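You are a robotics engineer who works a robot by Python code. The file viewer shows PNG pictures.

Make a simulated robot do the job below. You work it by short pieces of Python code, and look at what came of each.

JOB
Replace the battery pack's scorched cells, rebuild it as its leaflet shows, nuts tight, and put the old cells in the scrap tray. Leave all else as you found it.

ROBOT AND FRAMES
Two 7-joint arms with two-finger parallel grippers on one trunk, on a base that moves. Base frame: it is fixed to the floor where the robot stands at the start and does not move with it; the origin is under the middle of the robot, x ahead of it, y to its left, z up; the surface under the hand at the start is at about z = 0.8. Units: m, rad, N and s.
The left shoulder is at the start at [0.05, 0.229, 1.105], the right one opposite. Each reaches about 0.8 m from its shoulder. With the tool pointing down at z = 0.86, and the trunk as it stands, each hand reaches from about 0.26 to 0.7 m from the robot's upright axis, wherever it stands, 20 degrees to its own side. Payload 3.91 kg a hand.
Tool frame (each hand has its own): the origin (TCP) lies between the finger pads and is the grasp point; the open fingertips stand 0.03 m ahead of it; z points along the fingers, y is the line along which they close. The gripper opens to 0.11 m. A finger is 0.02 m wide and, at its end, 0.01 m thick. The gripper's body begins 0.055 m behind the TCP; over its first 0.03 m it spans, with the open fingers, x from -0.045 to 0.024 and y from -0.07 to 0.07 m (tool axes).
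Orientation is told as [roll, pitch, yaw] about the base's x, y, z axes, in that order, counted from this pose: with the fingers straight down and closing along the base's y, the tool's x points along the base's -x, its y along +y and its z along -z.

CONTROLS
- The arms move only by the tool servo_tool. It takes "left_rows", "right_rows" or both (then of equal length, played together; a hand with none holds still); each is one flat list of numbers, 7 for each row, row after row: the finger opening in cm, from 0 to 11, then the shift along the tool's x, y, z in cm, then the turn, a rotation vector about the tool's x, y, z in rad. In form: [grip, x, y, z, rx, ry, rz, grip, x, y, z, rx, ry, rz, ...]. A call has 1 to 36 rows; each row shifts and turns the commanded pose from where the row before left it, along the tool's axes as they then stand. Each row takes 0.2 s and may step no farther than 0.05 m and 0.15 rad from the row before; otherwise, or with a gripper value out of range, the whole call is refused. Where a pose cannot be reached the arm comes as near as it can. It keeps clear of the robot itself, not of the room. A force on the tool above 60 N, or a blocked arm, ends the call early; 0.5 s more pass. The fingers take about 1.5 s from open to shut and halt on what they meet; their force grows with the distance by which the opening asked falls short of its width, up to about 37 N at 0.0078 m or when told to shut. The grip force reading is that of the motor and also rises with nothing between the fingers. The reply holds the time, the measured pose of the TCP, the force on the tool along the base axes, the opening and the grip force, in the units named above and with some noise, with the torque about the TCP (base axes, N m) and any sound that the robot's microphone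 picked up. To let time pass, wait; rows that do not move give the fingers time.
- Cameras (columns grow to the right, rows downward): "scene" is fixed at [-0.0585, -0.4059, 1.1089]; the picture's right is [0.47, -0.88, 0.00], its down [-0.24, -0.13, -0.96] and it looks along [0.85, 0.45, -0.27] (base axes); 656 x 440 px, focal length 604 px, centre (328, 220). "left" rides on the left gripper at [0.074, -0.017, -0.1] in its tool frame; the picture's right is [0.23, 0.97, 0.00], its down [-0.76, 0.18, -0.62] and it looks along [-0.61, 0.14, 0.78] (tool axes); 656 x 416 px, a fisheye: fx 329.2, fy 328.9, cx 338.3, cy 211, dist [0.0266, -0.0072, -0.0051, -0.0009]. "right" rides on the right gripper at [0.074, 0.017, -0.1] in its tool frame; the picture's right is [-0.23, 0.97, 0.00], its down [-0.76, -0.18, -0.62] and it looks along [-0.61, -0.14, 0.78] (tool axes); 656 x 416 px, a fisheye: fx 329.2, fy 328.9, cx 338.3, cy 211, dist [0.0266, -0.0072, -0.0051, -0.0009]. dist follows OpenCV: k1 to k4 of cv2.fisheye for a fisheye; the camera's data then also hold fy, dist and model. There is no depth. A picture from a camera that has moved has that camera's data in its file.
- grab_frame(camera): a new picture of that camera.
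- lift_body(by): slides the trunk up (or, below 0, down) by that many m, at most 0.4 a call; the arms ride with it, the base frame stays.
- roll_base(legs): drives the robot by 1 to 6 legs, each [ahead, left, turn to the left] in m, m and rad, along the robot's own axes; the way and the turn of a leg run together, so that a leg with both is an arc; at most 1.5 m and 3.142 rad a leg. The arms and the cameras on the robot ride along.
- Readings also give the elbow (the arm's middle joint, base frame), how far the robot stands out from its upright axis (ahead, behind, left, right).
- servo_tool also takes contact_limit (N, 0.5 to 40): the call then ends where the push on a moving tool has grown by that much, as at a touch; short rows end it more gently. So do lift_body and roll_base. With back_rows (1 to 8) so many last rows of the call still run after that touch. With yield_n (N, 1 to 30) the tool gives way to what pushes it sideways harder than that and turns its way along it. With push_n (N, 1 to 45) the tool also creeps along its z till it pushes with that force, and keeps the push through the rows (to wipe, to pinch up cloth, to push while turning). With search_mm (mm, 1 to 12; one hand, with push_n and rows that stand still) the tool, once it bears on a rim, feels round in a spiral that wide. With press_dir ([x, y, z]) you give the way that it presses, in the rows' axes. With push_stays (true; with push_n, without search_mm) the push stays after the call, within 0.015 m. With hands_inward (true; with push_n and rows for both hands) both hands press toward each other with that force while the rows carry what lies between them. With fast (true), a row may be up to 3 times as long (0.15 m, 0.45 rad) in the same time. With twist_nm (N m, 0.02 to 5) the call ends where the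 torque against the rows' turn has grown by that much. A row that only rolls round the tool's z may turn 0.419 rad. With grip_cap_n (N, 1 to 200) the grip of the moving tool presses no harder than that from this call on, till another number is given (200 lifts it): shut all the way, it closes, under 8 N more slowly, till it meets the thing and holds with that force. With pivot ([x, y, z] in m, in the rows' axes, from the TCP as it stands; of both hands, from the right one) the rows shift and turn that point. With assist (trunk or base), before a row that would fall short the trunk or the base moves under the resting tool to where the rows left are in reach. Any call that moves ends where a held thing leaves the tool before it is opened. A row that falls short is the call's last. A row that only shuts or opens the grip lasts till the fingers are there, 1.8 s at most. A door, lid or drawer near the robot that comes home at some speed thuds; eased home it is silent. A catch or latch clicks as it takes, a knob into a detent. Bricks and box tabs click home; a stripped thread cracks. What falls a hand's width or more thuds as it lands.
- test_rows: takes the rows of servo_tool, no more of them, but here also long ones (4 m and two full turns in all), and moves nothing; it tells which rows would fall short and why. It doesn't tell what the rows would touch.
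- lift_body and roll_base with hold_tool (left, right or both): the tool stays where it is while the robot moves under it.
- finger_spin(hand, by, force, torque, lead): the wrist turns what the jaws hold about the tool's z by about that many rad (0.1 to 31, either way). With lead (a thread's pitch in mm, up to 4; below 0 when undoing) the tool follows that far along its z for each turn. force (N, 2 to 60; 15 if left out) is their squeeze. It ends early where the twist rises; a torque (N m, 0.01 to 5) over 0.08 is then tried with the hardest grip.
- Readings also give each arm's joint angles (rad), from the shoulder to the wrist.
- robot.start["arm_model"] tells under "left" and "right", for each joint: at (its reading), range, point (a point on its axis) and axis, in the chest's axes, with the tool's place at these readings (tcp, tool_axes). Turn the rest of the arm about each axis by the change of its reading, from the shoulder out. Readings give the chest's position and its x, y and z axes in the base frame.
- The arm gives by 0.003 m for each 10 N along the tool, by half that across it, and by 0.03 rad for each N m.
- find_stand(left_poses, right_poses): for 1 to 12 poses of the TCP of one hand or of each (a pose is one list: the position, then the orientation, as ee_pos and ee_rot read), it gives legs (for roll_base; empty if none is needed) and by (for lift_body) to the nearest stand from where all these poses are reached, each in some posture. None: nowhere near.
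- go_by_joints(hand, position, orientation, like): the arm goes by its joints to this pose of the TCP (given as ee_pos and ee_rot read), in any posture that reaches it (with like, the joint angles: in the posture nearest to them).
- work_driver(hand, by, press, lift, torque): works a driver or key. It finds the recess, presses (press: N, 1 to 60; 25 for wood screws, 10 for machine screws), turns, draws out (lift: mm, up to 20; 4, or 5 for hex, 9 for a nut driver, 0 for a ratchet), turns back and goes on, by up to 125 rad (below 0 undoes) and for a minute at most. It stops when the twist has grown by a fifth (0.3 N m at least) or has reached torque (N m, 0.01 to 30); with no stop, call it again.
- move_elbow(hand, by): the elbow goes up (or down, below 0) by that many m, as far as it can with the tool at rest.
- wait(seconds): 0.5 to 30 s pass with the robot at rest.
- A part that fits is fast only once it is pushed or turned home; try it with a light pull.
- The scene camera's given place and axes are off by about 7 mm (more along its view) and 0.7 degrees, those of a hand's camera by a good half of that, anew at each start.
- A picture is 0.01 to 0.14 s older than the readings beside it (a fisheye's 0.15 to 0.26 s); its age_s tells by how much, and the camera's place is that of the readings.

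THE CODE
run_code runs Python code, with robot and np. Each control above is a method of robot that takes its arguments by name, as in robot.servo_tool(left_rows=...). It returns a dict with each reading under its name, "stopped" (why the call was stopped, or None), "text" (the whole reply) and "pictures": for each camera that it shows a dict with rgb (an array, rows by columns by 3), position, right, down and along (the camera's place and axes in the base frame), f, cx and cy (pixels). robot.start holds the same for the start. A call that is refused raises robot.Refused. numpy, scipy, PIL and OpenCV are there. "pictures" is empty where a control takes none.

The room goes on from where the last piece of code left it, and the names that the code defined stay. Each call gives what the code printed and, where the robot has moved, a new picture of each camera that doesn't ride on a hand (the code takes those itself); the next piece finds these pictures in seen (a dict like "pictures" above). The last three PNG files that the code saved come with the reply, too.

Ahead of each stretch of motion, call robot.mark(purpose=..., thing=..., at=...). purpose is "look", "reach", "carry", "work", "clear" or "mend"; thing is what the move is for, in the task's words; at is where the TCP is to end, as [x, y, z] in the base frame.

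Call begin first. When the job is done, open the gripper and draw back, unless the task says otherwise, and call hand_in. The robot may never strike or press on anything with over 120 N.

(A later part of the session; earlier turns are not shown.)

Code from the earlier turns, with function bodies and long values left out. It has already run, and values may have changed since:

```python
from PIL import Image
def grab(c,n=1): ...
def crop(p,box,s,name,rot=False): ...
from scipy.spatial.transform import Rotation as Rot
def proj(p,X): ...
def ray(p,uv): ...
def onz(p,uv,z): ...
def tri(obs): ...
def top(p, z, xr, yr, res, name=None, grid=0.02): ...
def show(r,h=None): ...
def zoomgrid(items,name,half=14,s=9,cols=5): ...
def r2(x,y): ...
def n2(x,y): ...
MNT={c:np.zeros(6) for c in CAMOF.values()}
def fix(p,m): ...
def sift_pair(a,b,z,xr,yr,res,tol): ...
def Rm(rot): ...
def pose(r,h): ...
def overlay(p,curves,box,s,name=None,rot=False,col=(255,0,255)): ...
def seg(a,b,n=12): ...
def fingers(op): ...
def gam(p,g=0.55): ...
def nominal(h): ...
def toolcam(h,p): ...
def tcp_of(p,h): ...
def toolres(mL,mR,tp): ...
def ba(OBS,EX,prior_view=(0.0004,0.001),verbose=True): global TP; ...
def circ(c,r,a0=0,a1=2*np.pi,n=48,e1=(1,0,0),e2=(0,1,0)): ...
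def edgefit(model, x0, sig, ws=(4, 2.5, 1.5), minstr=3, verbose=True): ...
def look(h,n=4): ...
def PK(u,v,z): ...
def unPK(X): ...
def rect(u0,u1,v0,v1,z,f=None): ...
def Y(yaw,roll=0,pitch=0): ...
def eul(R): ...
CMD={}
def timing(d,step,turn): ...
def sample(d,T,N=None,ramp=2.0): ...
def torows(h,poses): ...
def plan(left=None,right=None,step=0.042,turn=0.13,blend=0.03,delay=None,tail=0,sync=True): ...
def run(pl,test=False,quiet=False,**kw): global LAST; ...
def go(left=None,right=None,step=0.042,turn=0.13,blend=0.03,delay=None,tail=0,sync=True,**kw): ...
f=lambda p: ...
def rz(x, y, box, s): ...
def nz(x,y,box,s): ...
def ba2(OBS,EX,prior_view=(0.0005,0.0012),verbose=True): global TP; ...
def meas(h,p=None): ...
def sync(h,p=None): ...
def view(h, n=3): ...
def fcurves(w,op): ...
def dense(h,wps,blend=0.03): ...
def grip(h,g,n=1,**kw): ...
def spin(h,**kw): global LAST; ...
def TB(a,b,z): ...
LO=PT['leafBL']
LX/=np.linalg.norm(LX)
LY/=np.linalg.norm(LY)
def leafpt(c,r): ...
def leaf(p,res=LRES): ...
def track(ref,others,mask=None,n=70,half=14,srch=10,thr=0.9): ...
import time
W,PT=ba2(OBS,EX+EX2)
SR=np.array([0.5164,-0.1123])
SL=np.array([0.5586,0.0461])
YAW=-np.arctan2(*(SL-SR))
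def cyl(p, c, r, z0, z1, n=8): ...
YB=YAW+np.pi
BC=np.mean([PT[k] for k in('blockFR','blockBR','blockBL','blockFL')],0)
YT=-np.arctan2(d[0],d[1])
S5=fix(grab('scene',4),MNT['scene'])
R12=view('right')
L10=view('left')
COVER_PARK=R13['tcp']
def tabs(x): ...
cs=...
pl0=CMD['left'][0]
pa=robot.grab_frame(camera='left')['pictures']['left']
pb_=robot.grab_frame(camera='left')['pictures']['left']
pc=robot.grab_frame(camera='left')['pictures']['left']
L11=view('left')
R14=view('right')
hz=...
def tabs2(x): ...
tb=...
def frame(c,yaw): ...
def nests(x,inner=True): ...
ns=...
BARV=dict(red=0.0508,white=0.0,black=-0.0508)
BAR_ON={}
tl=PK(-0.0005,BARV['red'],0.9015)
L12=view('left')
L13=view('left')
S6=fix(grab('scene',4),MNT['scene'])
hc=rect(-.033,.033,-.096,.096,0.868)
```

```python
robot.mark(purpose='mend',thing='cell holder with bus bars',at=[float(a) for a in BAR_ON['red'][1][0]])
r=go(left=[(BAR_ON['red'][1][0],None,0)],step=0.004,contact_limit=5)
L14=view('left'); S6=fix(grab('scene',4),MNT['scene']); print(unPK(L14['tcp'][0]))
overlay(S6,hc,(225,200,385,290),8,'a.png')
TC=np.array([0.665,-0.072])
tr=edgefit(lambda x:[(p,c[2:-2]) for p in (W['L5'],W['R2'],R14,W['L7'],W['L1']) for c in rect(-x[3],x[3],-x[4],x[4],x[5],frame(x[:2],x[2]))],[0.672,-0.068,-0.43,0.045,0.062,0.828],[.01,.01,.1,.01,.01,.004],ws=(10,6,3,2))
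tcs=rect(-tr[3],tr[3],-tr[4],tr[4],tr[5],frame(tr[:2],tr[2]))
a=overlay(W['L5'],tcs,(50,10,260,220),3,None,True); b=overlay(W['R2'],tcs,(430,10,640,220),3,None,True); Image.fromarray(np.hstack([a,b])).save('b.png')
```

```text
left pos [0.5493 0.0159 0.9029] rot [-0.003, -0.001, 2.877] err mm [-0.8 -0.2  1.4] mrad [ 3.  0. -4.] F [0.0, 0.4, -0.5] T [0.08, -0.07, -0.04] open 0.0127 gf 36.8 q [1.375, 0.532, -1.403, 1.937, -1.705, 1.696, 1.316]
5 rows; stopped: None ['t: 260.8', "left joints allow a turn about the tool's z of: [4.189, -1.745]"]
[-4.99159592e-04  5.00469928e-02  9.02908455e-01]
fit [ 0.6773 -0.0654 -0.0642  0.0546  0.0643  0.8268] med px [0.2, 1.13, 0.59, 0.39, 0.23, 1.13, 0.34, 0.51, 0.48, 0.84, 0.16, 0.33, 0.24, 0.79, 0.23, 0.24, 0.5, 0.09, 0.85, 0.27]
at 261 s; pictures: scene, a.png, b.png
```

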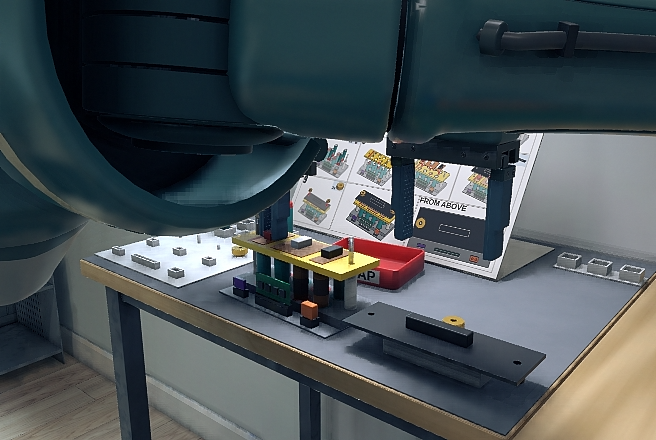

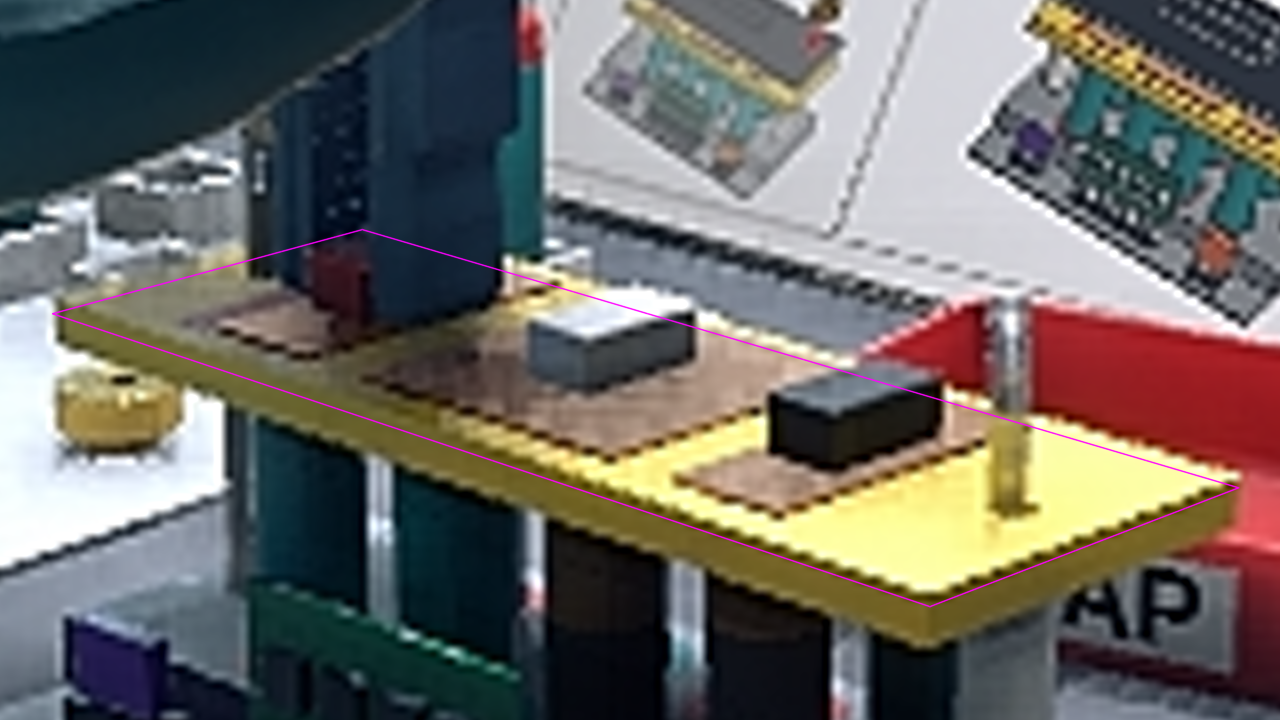

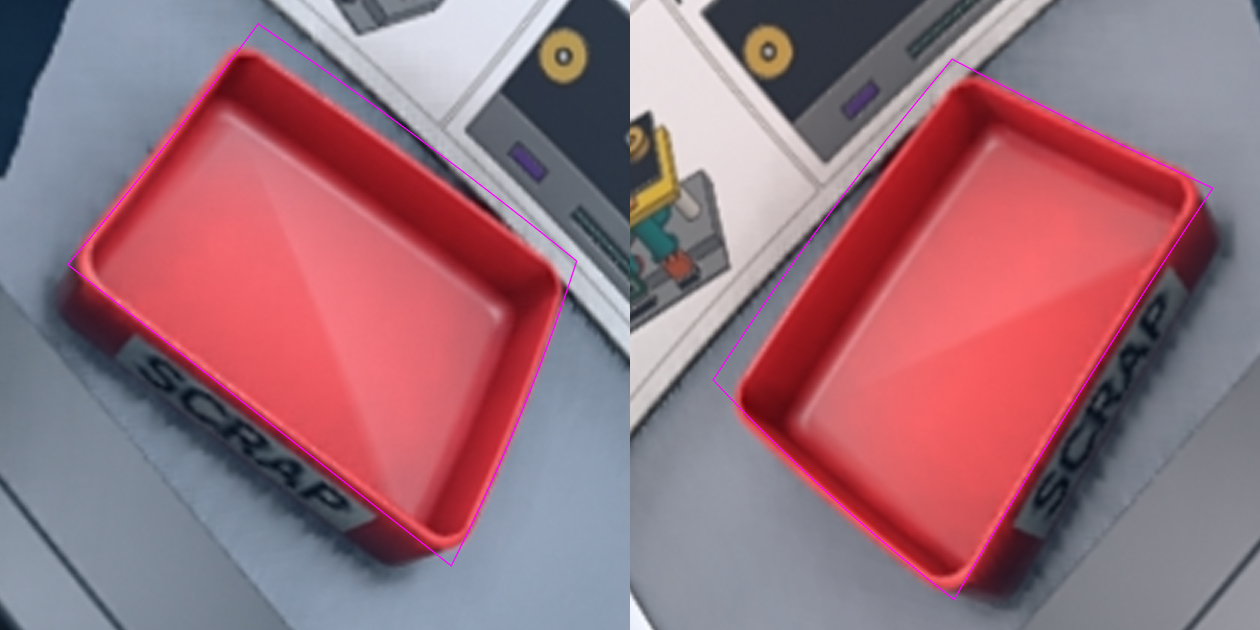

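```python
tr=edgefit(lambda x:[(p,c[2:-2]) for p in (W['L5'],W['R2'],W['L7']) for c in rect(-x[3],x[3],-x[4],x[4],x[5],frame(x[:2],x[2]))],[0.672,-0.0654,-0.064,0.049,0.066,0.829],[.01,.01,.1,.01,.01,.004],ws=(3,2))
robot.mark(purpose='clear',thing='red bus bar',at=[float(a) for a in CMD['left'][0]+[0,0,0.05]])
grip('left',2.5,1,quiet=True)
SP=[np.array([0.7365,0.1155]),np.array([0.746,0.1635]),np.array([0.706,0.22])]
YD=YB-np.pi/4
p0=CMD['left'][0]; pr=CMD['right'][0]
pl=plan(left=[(p0+[0,0,0.055],None,2.5),(np.r_[SP[0]-[0.01,0.005],0.96],Y(YD+0.1),3.2),(np.r_[SP[0],0.925],Y(YD),3.2)],
        right=[(PK(0,-0.03,0.962),Y(YAW),2.8),(PK(0,0,0.935),Y(YAW),2.8)],delay={'right':4},blend=0.025,tail=2)
run(pl,test=True)
robot.mark(purpose='reach',thing='cell holder with bus bars',at=[float(a) for a in PK(0,0,0.902)])
run(pl)
L15=view('left'); R15=view('right')
tb2=edgefit(lambda x:[(R15,c) for k in (-1,0,1) for c in rect(x[0]-.012,x[0]+.012,x[1]+k*.0508-.0066,x[1]+k*.0508+.0066,0.8793)]+[(R15,c) for c in rect(x[0]-.033,x[0]+.033,x[1]-.096,x[1]+.096,0.868)],[0,0],[.003]*2,ws=(3,2,1.2))
print(unPK(R15['tcp'][0]))
overlay(L15,[circ(np.r_[s,0.867],0.009) for s in SP],(0,0,656,416),2,'a.png',True)
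overlay(R15,tabs2(tb)+hc,(0,0,656,416),2,'b.png',True);
```

```text
fit [ 0.6719 -0.064  -0.043   0.0496  0.0645  0.8288] med px [0.17, 0.14, 0.19, 0.11, 0.14, 0.7, 0.12, 0.12, 0.96, 0.19, 0.12, 0.26]
every row is in reach
left pos [0.7366 0.1161 0.9261] rot [0.001, -0.004, 2.087] err mm [0.1 0.6 1.1] mrad [ 3.  3. -9.] F [0.1, 0.6, 0.0] T [0.03, -0.01, 0.03] open 0.0318 gf 0.0 q [1.459, 0.592, -1.368, 1.285, -1.7, 1.682, -0.18]
right pos [ 0.5343 -0.0311  0.9331] rot [0.0, 0.001, -0.262] err mm [-3.2  2.  -1.9] mrad [ 0.  1. -2.] F [-1.0, -0.2, 0.2] T [0.01, -0.01, 0.01] open 0.0278 gf 0.1 q [1.48, 0.183, -1.435, 1.716, -1.641, 1.702, -1.557]
14 rows; stopped: None ['t: 264.7', "left joints allow a turn about the tool's z of: [2.793, -3.142]", "right joints allow a turn about the tool's z of: [4.538, -1.396]"]
fit [-0.0001 -0.0008] med px [0.36, 0.79, 0.1, 0.19, 0.4, 0.19, 0.27, 0.18, 0.43, 0.4, 0.53, 1.02, 0.25, 0.39, 0.14, 0.59]
[-2.85121377e-03  5.32251334e-04  9.33577054e-01]
at 265 s; pictures: scene, a.png, b.png
```

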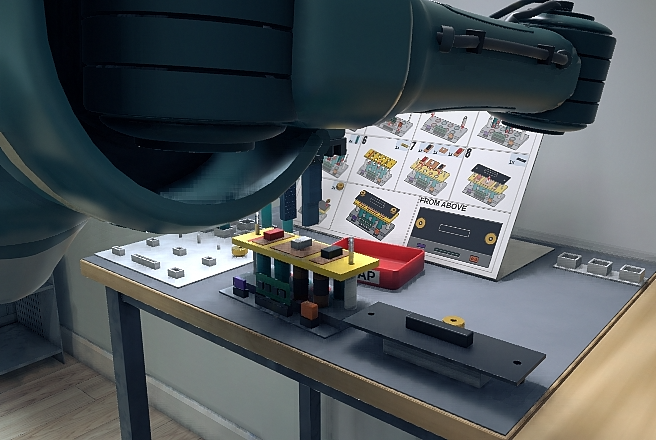

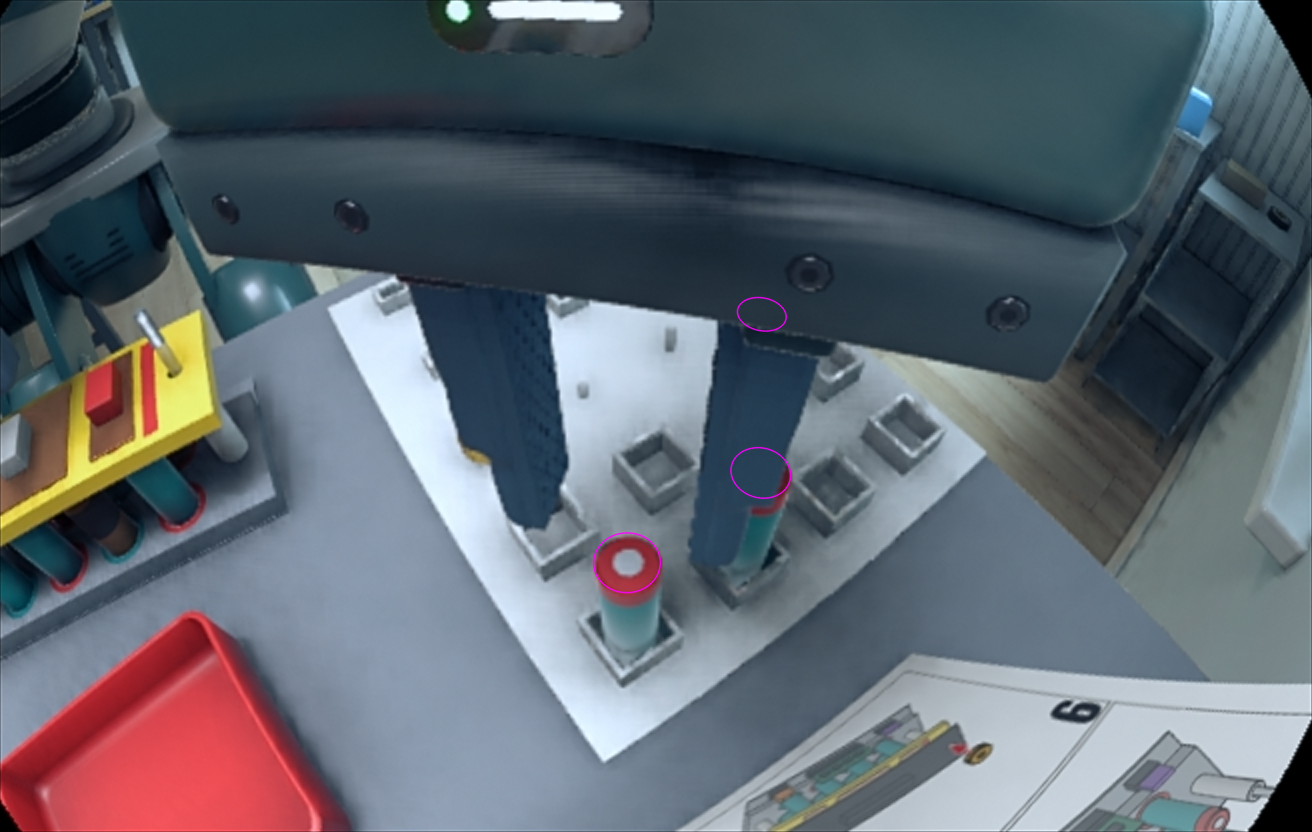

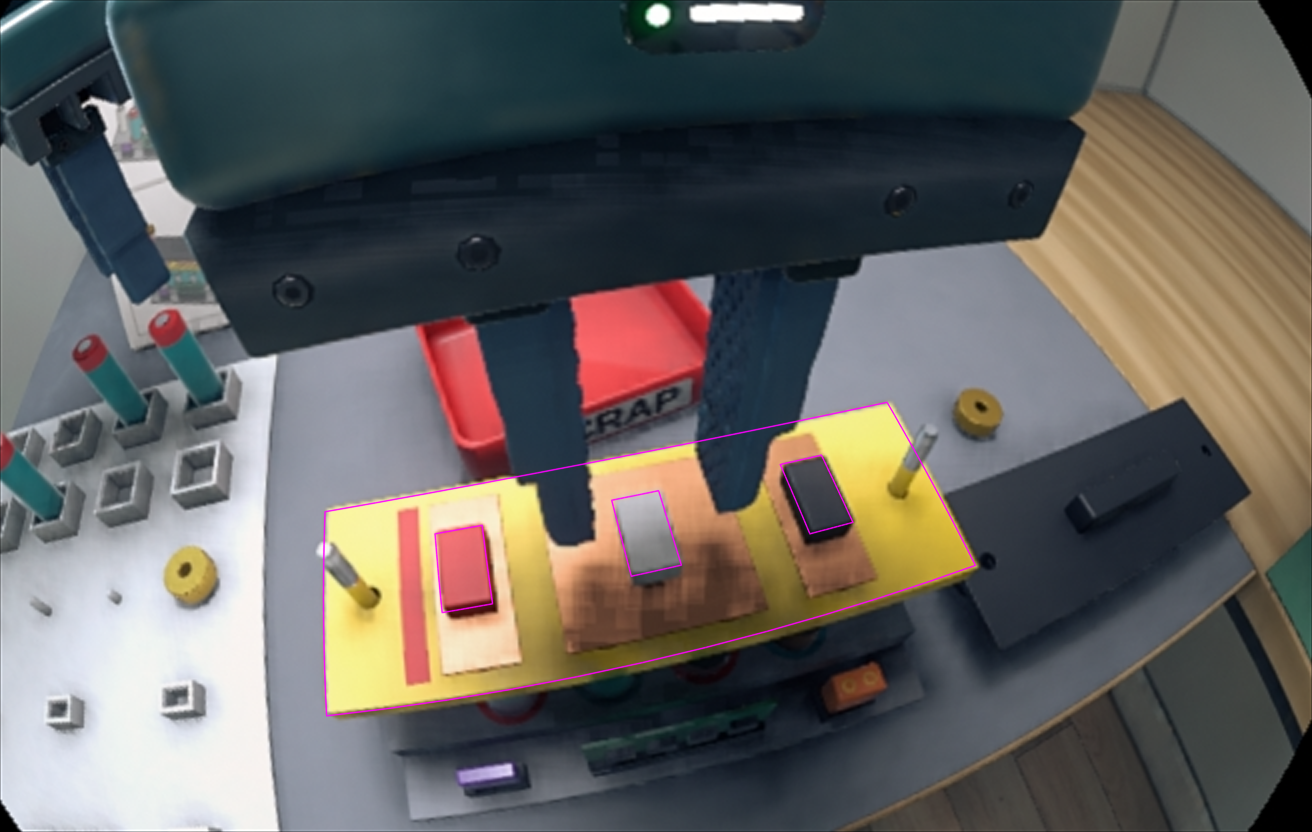

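```python
def soft(h,w,g=0.6):
    t,R=w['tcp']; p,Q=CMD[h]
    CMD[h]=(p+g*(t-p),Rot.from_rotvec(g*Rot.from_matrix(R@Q.T).as_rotvec()).as_matrix()@Q)
x=edgefit(lambda x:[(p,circ([x[0],x[1],x[2]],0.009,a0,a0+2.6,20)) for p,a0 in ((L15,YD-1.3),)]+[(p,c) for p in (L15,R15) for c in cyl(p,x,0.009,0.82,0.86)],[SP[0][0],SP[0][1],0.867],[.003,.003,.002],ws=(3,2,1.2))
SP[0]=x[:2]
soft('right',R15); soft('left',L15)
tr_=PK(-0.0001,-0.0006,0.9012); tl=np.r_[SP[0],0.877]
robot.mark(purpose='reach',thing='cell holder with bus bars',at=[float(a) for a in tr_])
go(left=[(tl,Y(YD))],right=[(tr_,Y(YAW))],step=0.016,tail=1)
run({h:[(CMD[h][0],CMD[h][1],0)] for h in ('left','right')})
L16=view('left'); R16=view('right'); HOLD_ON=(R16['tcp'],CMD['right']); print(unPK(R16['tcp'][0]),L16['tcp'][0])
tb2=edgefit(lambda x:[(R16,c) for k in (-1,1) for c in rect(x[0]-.012,x[0]+.012,x[1]+k*.0508-.0066,x[1]+k*.0508+.0066,0.8793)]+[(R16,c) for c in rect(x[0]-.033,x[0]+.033,x[1]-.096,x[1]+.096,0.868)],[0,0],[.003]*2,ws=(3,2,1.2))
overlay(L16,[circ(np.r_[SP[0],0.867],0.009)]+cyl(L16,SP[0],0.009,0.81,0.867),(240,60,440,240),4.5,'a.png',True)
overlay(R16,tabs2(tb)+hc,(0,0,656,416),2,'b.png',True);
```

```text
fit [0.7384 0.1142 0.8691] med px [0.04, 0.21, 0.2, 0.18, 0.22]
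left pos [0.7395 0.1136 0.8763] rot [0.003, -0.003, 2.096] err mm [ 1.1 -0.6 -0.7] mrad [1. 4. 0.] F [-0.2, 0.4, -0.7] T [0.05, 0.0, 0.01] open 0.0318 gf 0.2 q [1.384, 0.579, -1.395, 1.258, -1.74, 1.593, -0.185]
right pos [ 0.5387 -0.034   0.902 ] rot [0.0, 0.003, -0.26] err mm [ 1.5 -0.3  0.8] mrad [1. 3. 0.] F [0.5, 0.7, 0.7] T [-0.01, 0.01, 0.04] open 0.0278 gf 0.0 q [1.433, 0.188, -1.482, 1.7, -1.696, 1.651, -1.58]
6 rows; stopped: None ['t: 266.0', "left joints allow a turn about the tool's z of: [2.793, -3.142]", "right joints allow a turn about the tool's z of: [4.712, -1.396]"]
left pos [0.7396 0.1138 0.8763] rot [0.003, -0.003, 2.096] err mm [ 1.2 -0.4 -0.7] mrad [1. 4. 0.] F [-0.6, 0.5, 0.2] T [0.02, 0.0, 0.03] open 0.0167 gf 37.1 q [1.384, 0.581, -1.395, 1.258, -1.74, 1.593, -0.185]
right pos [ 0.5387 -0.0339  0.9018] rot [0.0, 0.003, -0.26] err mm [ 1.5 -0.2  0.6] mrad [1. 3. 0.] F [0.9, 0.4, 0.8] T [0.01, -0.01, -0.03] open 0.013 gf 36.9 q [1.433, 0.188, -1.482, 1.7, -1.696, 1.649, -1.58]
1 rows; stopped: None ['t: 266.8', "left joints allow a turn about the tool's z of: [2.793, -3.142]", "right joints allow a turn about the tool's z of: [4.712, -1.396]"]
[ 1.18373632e-03 -1.41418366e-04  9.02039274e-01] [0.73902613 0.11331384 0.87689604]
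fit [ 0.0005 -0.    ] med px [1.11, 0.42, 1.12, 0.1, 0.15, 0.18, 0.56, 0.57, 0.99, 0.18, 0.28, 0.23]
at 267 s; pictures: scene, a.png, b.png
```

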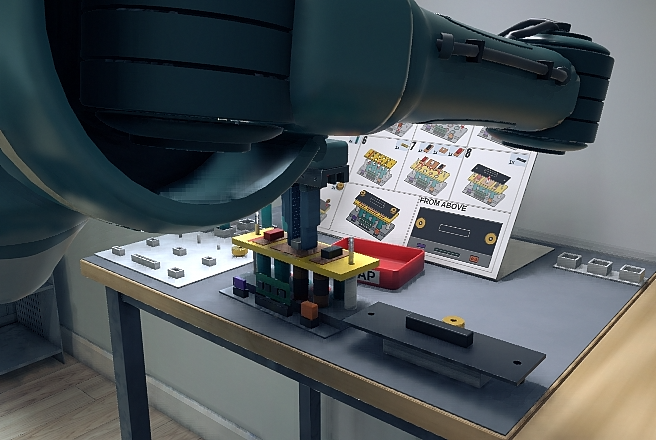

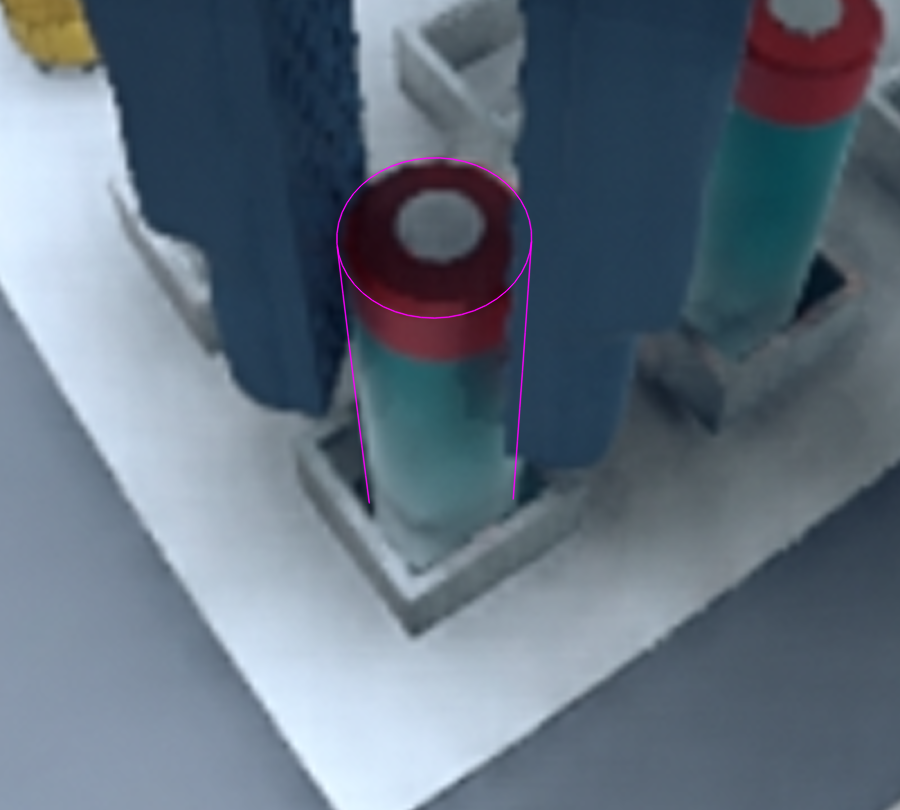

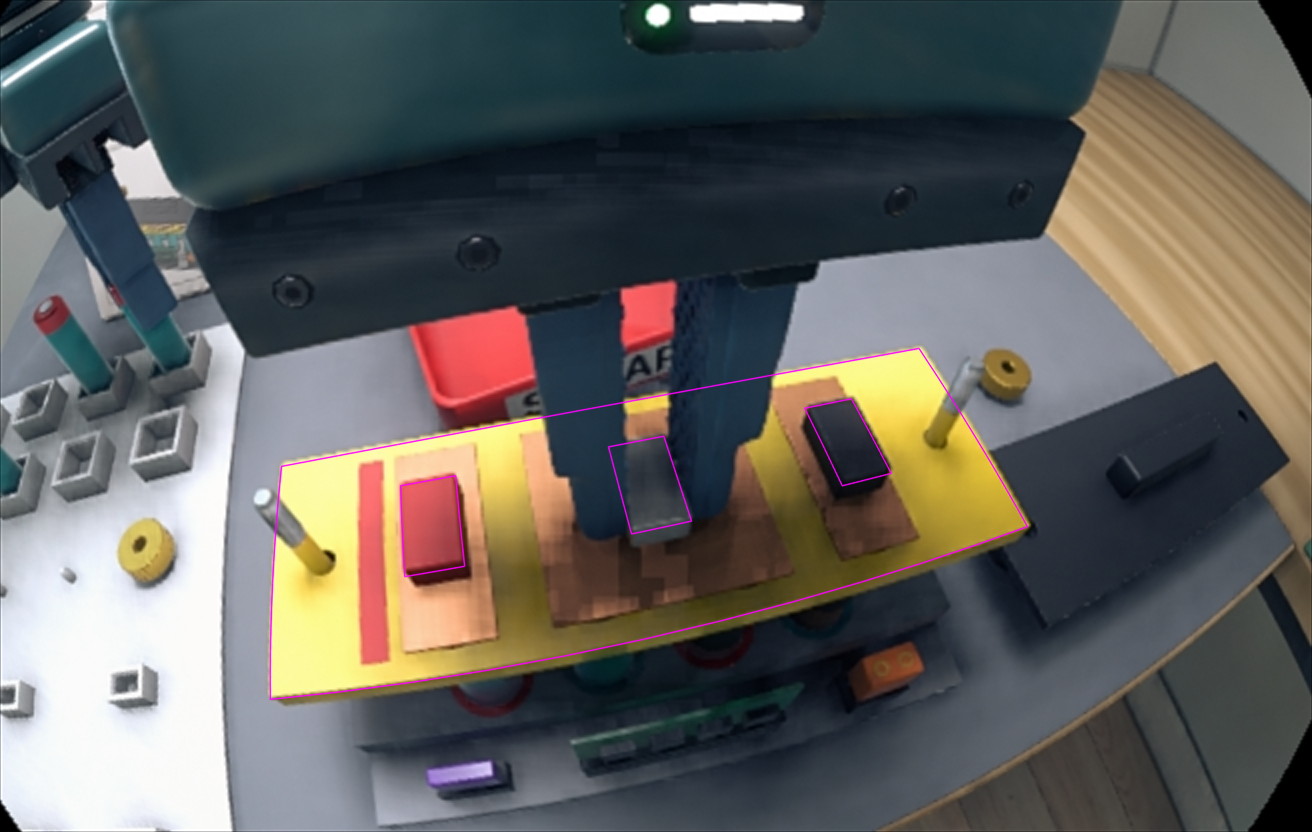

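```python
soft('right',R16,0.7); soft('left',L16,0.7)
HP=TB(0.212,0.108,0.8415)
robot.mark(purpose='carry',thing='cell holder with bus bars',at=[float(a) for a in HP])
r=go(right=[(CMD['right'][0]+[0,0,0.044],None,0)],step=0.006,contact_limit=8)
R17=view('right'); S7=fix(grab('scene',4),MNT['scene'])
if not r['stopped']:
    go(right=[(CMD['right'][0]+[0,0,0.02],None,0),([HP[0]-0.01,HP[1]+0.02,0.964],Y(YT)),([HP[0],HP[1],0.853],Y(YT))],blend=0.02)
    go(right=[(HP-[0,0,0.003],Y(YT))],step=0.003,contact_limit=3)
R18=view('right'); S8=fix(grab('scene',6),MNT['scene']); L17=view('left'); HOLD_PARK=R18['tcp']
overlay(gam(S7,0.8),[],(210,170,400,340),6,'a.png')
overlay(gam(S8,0.8),[],(210,190,560,400),3.7,'b.png')
overlay(gam(R18,0.8),[],(0,0,656,416),2,'c.png',True);
```

```text
right pos [ 0.5393 -0.0333  0.9465] rot [0.0, 0.003, -0.262] err mm [1.1 0.3 0.7] mrad [-0.  2. -2.] F [-0.1, 0.2, -1.0] T [0.01, 0.01, -0.03] open 0.013 gf 36.9 q [1.504, 0.183, -1.419, 1.702, -1.618, 1.717, -1.569]
10 rows; stopped: None ['t: 269.4', "right joints allow a turn about the tool's z of: [4.538, -1.396]"]
right pos [ 0.6136 -0.258   0.8537] rot [0.003, -0.003, -0.199] err mm [ 1.4 -1.7  0.7] mrad [ 2. -4. -1.] F [-0.1, -0.4, -1.6] T [-0.03, -0.01, 0.01] open 0.013 gf 36.8 q [1.346, 0.625, -1.45, 1.513, -1.754, 1.545, -2.26]
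10 rows; stopped: None ['t: 271.8', "right joints allow a turn about the tool's z of: [5.411, -0.698]"]
right pos [ 0.6128 -0.258   0.8401] rot [0.003, -0.002, -0.199] err mm [ 0.6 -1.7  1.6] mrad [ 3. -3. -1.] F [0.0, 0.7, -1.6] T [-0.01, -0.02, -0.01] open 0.013 gf 37.4 q [1.323, 0.621, -1.461, 1.504, -1.77, 1.518, -2.262]
7 rows; stopped: stopped in row 7 (right hand): the force on the tool changed by as much as was asked; the commanded pose now lies on the row's line, as far along as the tool got ['t: 273.8', "right joints allow a turn about the tool's z of: [5.411, -0.698]", "stopped in row 7 (right hand): the force on the tool changed by as much as was asked; the commanded pose now lies on the row's line, as far along as the tool got"]
at 274 s; pictures: scene, a.png, b.png, c.png
```

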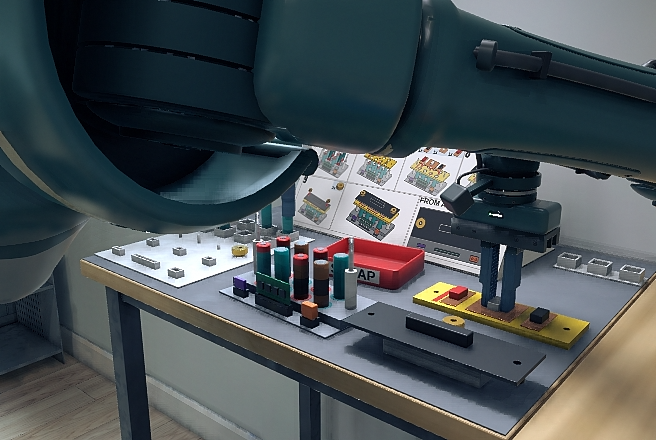

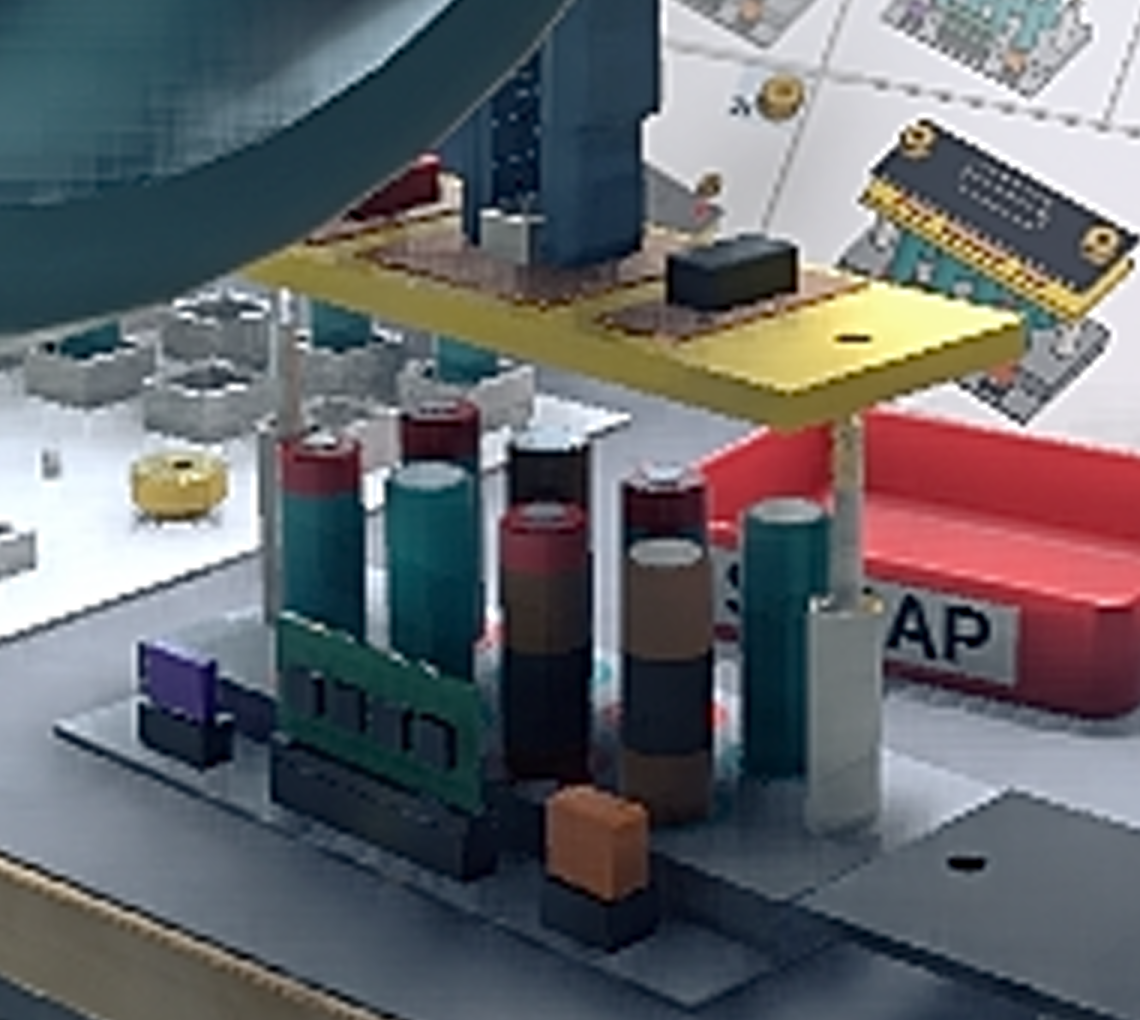

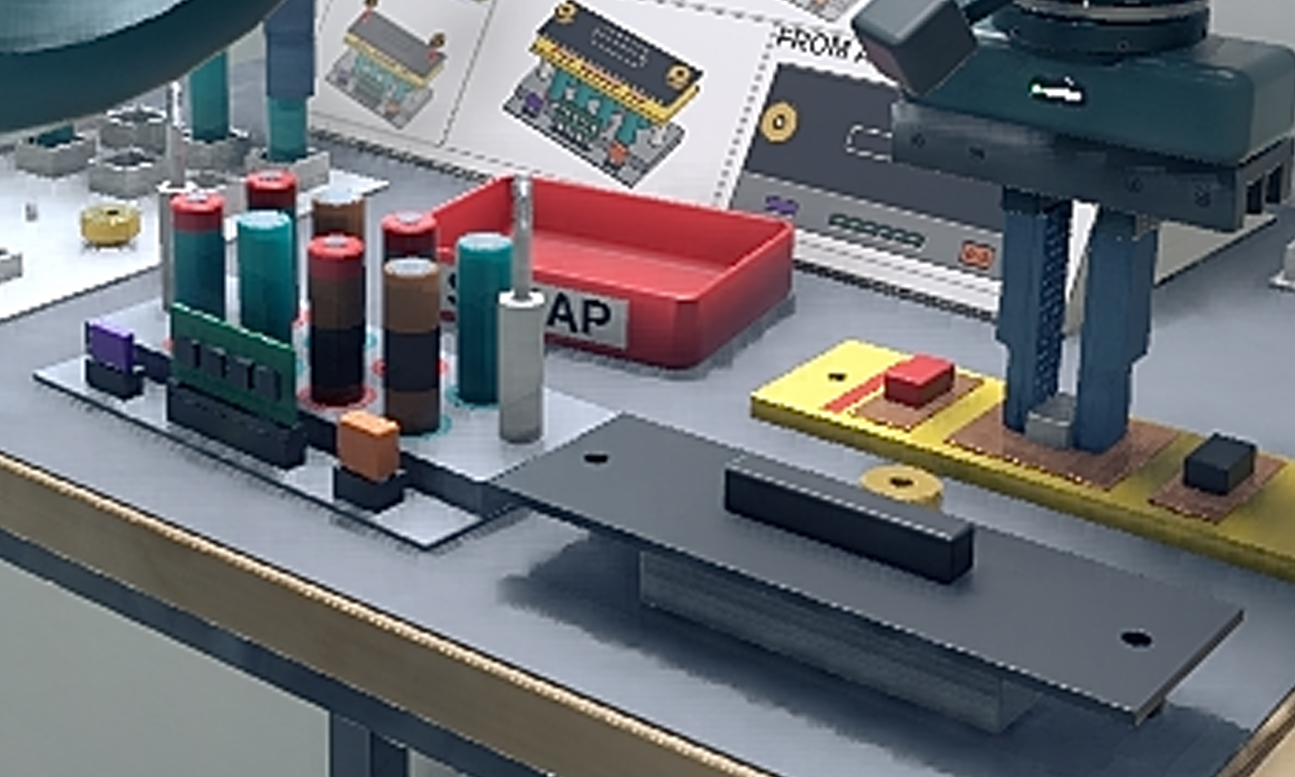

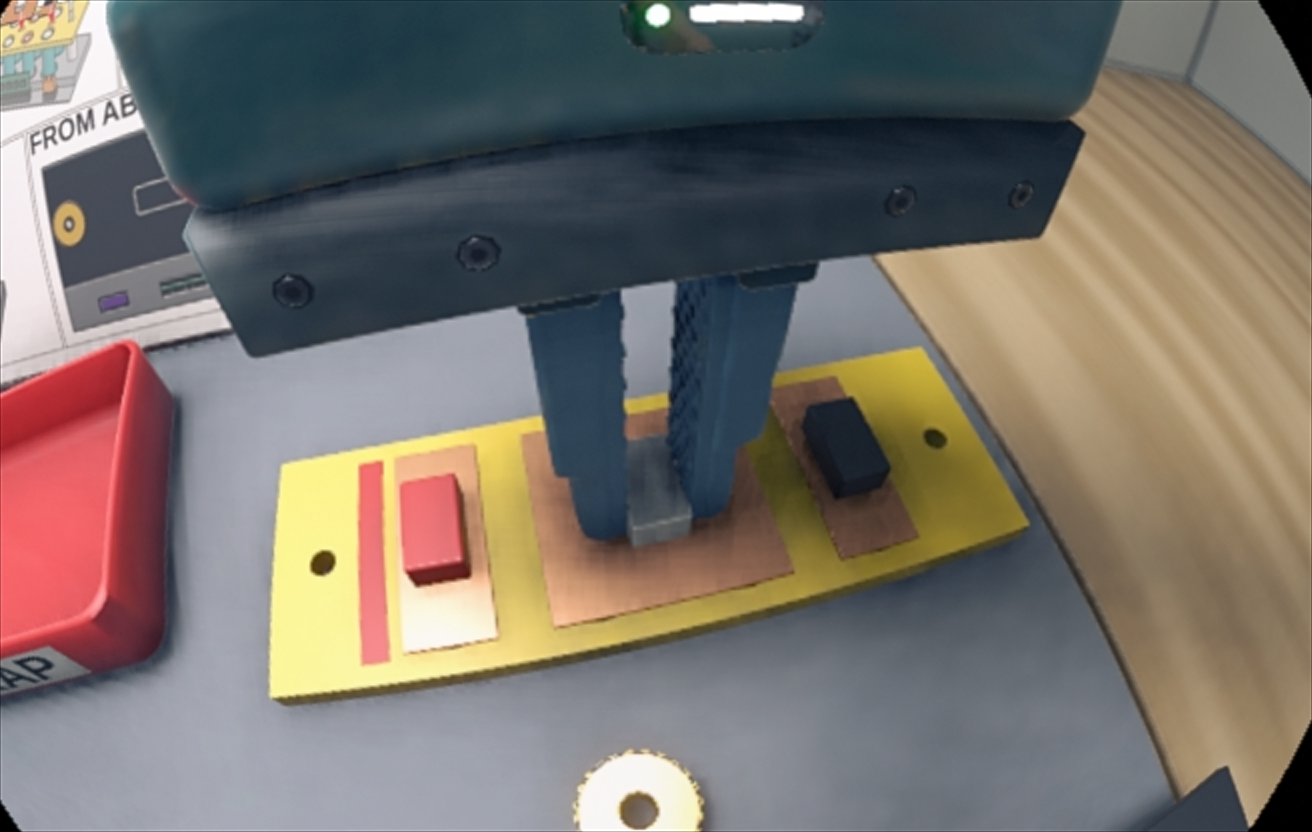

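```python
CMD['right']=HOLD_PARK
robot.mark(purpose='clear',thing='cell holder with bus bars',at=[float(a) for a in CMD['right'][0]+[0,0,0.1]])
grip('right',2.9,1,quiet=True)
YR=YAW-np.pi/4
CELL={f'{r_}{k+1}':(u,v) for r_,u in (('F',-0.017),('B',0.017)) for k,v in enumerate((0.051,0.017,-0.017,-0.051))}
p0=CMD['right'][0]
robot.mark(purpose='reach',thing='scorched cell',at=[float(a) for a in PK(*CELL['F3'],0.878)])
go(right=[(p0+[-0.01,0.02,0.11],Y(YT-0.15),2.9),(PK(-0.017,-0.03,0.955),Y(YR+0.08)),(PK(*CELL['F3'],0.918),Y(YR))],blend=0.03,tail=2)
R19=view('right'); print(unPK(R19['tcp'][0]))
cc=[circ(PK(*c,0.867),0.009) for c in CELL.values()]
overlay(gam(R19,0.8),cc+fcurves(R19,0.029),(150,30,550,280),3.2,'a.png',True);
```

```text
right pos [ 0.5146 -0.0447  0.918 ] rot [-0.004, -0.001, -1.042] err mm [-2.1  0.5  0. ] mrad [-3.  3.  4.] F [-0.2, -0.1, -0.1] T [-0.02, 0.01, 0.0] open 0.0287 gf 0.1 q [1.504, 0.244, -1.484, 1.819, -1.614, 1.66, -0.73]
13 rows; stopped: None ['t: 277.0', "right joints allow a turn about the tool's z of: [3.665, -2.269]"]
[-0.01872862 -0.01788569  0.91866646]
at 277 s; pictures: scene, a.png
```

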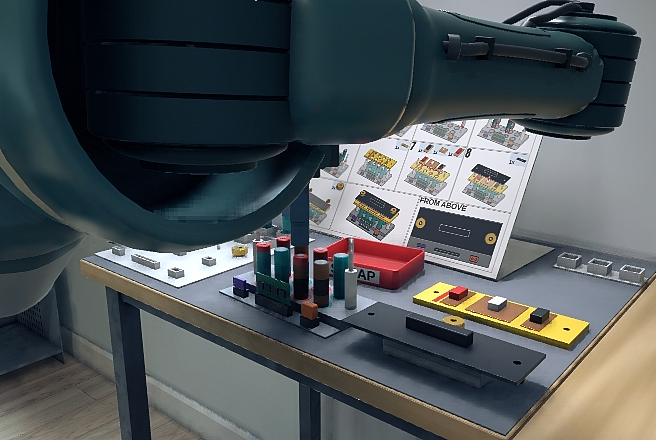

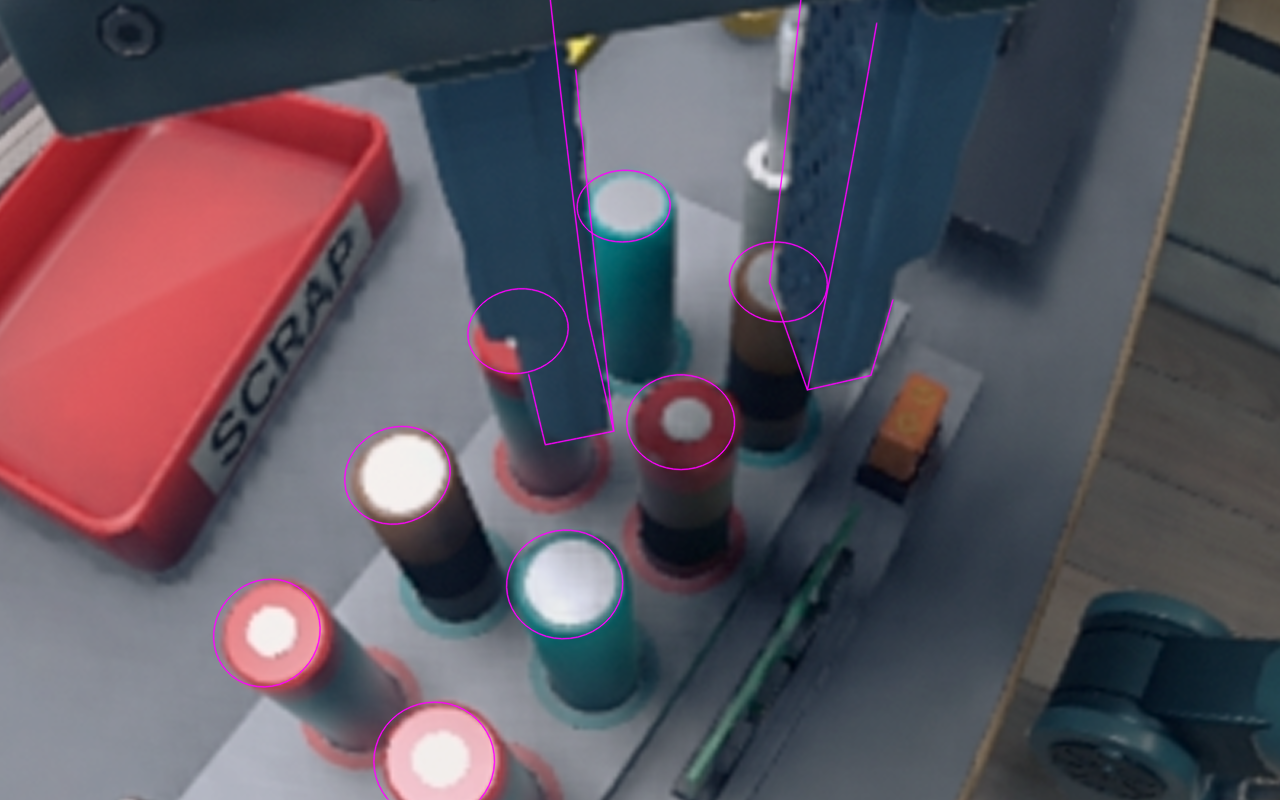

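```python
def boxpts(x,y,z,d=0.006):
    g=[np.linspace(a,b,max(2,int((b-a)/d)+1)) for a,b in (x,y,z)]; P=np.stack(np.meshgrid(*g,indexing='ij'),-1); m=np.ones(P.shape[:3],bool); m[1:-1,1:-1,1:-1]=False; return P[m]
def handpts(h,op,cell=None):
    s=1 if h=='right' else -1
    P=[boxpts((-.045,.024),(-.07,.07),(-.085,-.055)),boxpts((-.047,.035),(-.07,.07),(-.125,-.085)),boxpts((.05,.108),(s*.017-.025,s*.017+.025),(-.14,-.083))]
    P+=[circ([0,0,z],0.052,n=30) for z in np.arange(-.24,-.12,.01)]
    for g in (1,-1):
        P+=[boxpts((-.01,.01),sorted((g*op/2,g*(op/2+.011))),(-.002,.03),.003),boxpts((-.011,.011),sorted((g*op/2,g*(op/2+.018))),(-.055,-.002),.004)]
    if cell: P+=[circ([0,0,z],0.009,n=12) for z in np.linspace(cell-0.065,cell,14)]
    return np.vstack(P)
def sdbox(P,c,yaw,hx,hy,z0,z1):
    d=P[:,:2]-np.array(c[:2]); u=d[:,0]*np.cos(yaw)+d[:,1]*np.sin(yaw); v=-d[:,0]*np.sin(yaw)+d[:,1]*np.cos(yaw)
    q=np.stack([abs(u)-hx,abs(v)-hy,abs(P[:,2]-(z0+z1)/2)-(z1-z0)/2],1); return np.linalg.norm(np.maximum(q,0),axis=1)+np.minimum(q.max(1),0)
def sdcyl(P,c,r,z1):
    q=np.stack([np.linalg.norm(P[:,:2]-np.array(c[:2]),axis=1)-r,P[:,2]-z1],1); return np.linalg.norm(np.maximum(q,0),axis=1)+np.minimum(q.max(1),0)
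LN=np.cross(LX,LY); LN*=-np.sign(LN[0]); TF=frame(tr[:2],tr[2])
INPACK=set(CELL)
def clear(h,poses,cell=None,skip=(),op=None):
    out={}
    for p,R,g in poses:
        P=handpts(h,op or max(g/100,0.018),cell)@R.T+p; D={'table':P[:,2]-0.8}
        a=(P-LO)@LX; b=(P-LO)@LY; D['leaflet']=np.linalg.norm(np.stack([np.maximum(np.maximum(-a,a-0.42),0),np.maximum(b-0.31,0),np.maximum((P-LO)@LN,0)],1),axis=1)
        D['tray']=np.min([sdbox(P,TF(s*(tr[3]-.002),0,0),tr[2],.002,tr[4],.8,.829) for s in (1,-1)]+[sdbox(P,TF(0,s*(tr[4]-.002),0),tr[2],tr[3],.002,.8,.829) for s in (1,-1)],0)
        D['cells']=np.min([sdcyl(P,PK(*CELL[k],0),.009,.868) for k in INPACK if k not in skip],0)
        D['studs']=np.min([sdcyl(P,s,r_,z) for s in (SR,SL) for r_,z in ((.0025,.901),(.007,.861))],0)
        D['board']=sdbox(P,PK(-.045,0,0),YAW,.004,.028,.8,.842); D['holder']=sdbox(P,HP,YT,.033,.096,.8,.82); D['cover']=sdbox(P,BC,YT,.033,.096,.8,.843)
        for k,v in D.items(): out[k]=min(out.get(k,9),float(v.min()))
    print(h,'clear mm',{k:round(v*1e3) for k,v in out.items()})
g=edgefit(lambda x:[(R19,circ(PK(CELL[k][0]+x[0],CELL[k][1]+x[1],0.8675),0.0088)) for k in ('F1','F2','F3','B1','B2','B4')],[0,0],[.003]*2,ws=(3,2,1.2))
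f3=edgefit(lambda x:[(R19,circ(PK(CELL['F3'][0]+x[0],CELL['F3'][1]+x[1],0.8675),0.0088))],g,[.003]*2,ws=(2,1.2))
def laypose(lane,phi=np.radians(66),th=np.radians(60),L=0.075,gap=0.002,fw=0.0):
    d=np.array([np.cos(phi),np.sin(phi),0]); n=np.array([np.sin(phi),-np.cos(phi),0])
    R=Rot.from_rotvec(n*th).as_matrix()@Y(phi-np.pi)
    b=np.r_[tr[:2],0.802+0.009*np.sin(th)+gap]+n*lane+d*(0.034+fw-0.3*lane)
    return b-L*R[:,2],R
for lane in (0.024,0,-0.024):
    p,R=laypose(lane); print(p.round(3),R[:,2].round(2),R[:,0].round(2)); clear('right',[(p,R,3.0)],cell=0.075)
soft('right',R19,0.4)
tg=PK(CELL['F3'][0]+0.7*f3[0],CELL['F3'][1]+0.7*f3[1],0.877)
clear('right',[(tg,Y(YR),2.9)],skip=['F3'])
robot.mark(purpose='reach',thing='scorched cell',at=[float(a) for a in tg])
go(right=[(tg,Y(YR))],step=0.016,tail=1)
grip('right',0,1)
R20=view('right'); print(unPK(R20['tcp'][0]))
overlay(gam(R20,0.8),cc+fcurves(R20,0.018),(150,30,550,280),3.2,'a.png',True);
```

```text
fit [-0.0006 -0.0007] med px [0.42, 0.54, 0.43, 0.36, 0.56, 0.39]
fit [-0.0007 -0.0005] med px [0.32]
[ 0.678 -0.109  0.849] [ 0.35  0.79 -0.5 ] [0.2  0.46 0.87]
right clear mm {'table': 4, 'leaflet': 25, 'tray': 5, 'cells': 57, 'studs': 69, 'board': 131, 'holder': 18, 'cover': 58}
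[ 0.659 -0.092  0.849] [ 0.35  0.79 -0.5 ] [0.2  0.46 0.87]
right clear mm {'table': 4, 'leaflet': 44, 'tray': 12, 'cells': 32, 'studs': 45, 'board': 107, 'holder': 18, 'cover': 37}
[ 0.64  -0.076  0.849] [ 0.35  0.79 -0.5 ] [0.2  0.46 0.87]
right clear mm {'table': 4, 'leaflet': 64, 'tray': -2, 'cells': 8, 'studs': 21, 'board': 82, 'holder': 19, 'cover': 19}
right clear mm {'table': 47, 'leaflet': 201, 'tray': 82, 'cells': 5, 'studs': 33, 'board': 5, 'holder': 130, 'cover': 73}
right pos [ 0.5179 -0.0441  0.8782] rot [-0.005, -0.001, -1.04] err mm [1.8 1.2 1.2] mrad [-3.  4.  6.] F [0.1, 0.2, -0.6] T [0.02, 0.0, -0.03] open 0.0287 gf 0.1 q [1.44, 0.244, -1.545, 1.805, -1.693, 1.599, -0.742]
6 rows; stopped: None ['t: 278.3', "right joints allow a turn about the tool's z of: [3.84, -2.269]"]
right pos [ 0.5149 -0.0451  0.8805] rot [-0.005, 0.0, -1.04] err mm [-1.2  0.2  3.5] mrad [-3.  4.  6.] F [-0.6, 0.6, -0.1] T [0.02, -0.05, 0.0] open 0.0169 gf 37.1 q [1.44, 0.246, -1.545, 1.808, -1.693, 1.599, -0.738]
1 rows; stopped: None ['t: 279.1', "right joints allow a turn about the tool's z of: [3.84, -2.269]"]
[-0.01821126 -0.01715941  0.87967451]
at 279 s; pictures: scene, a.png
```

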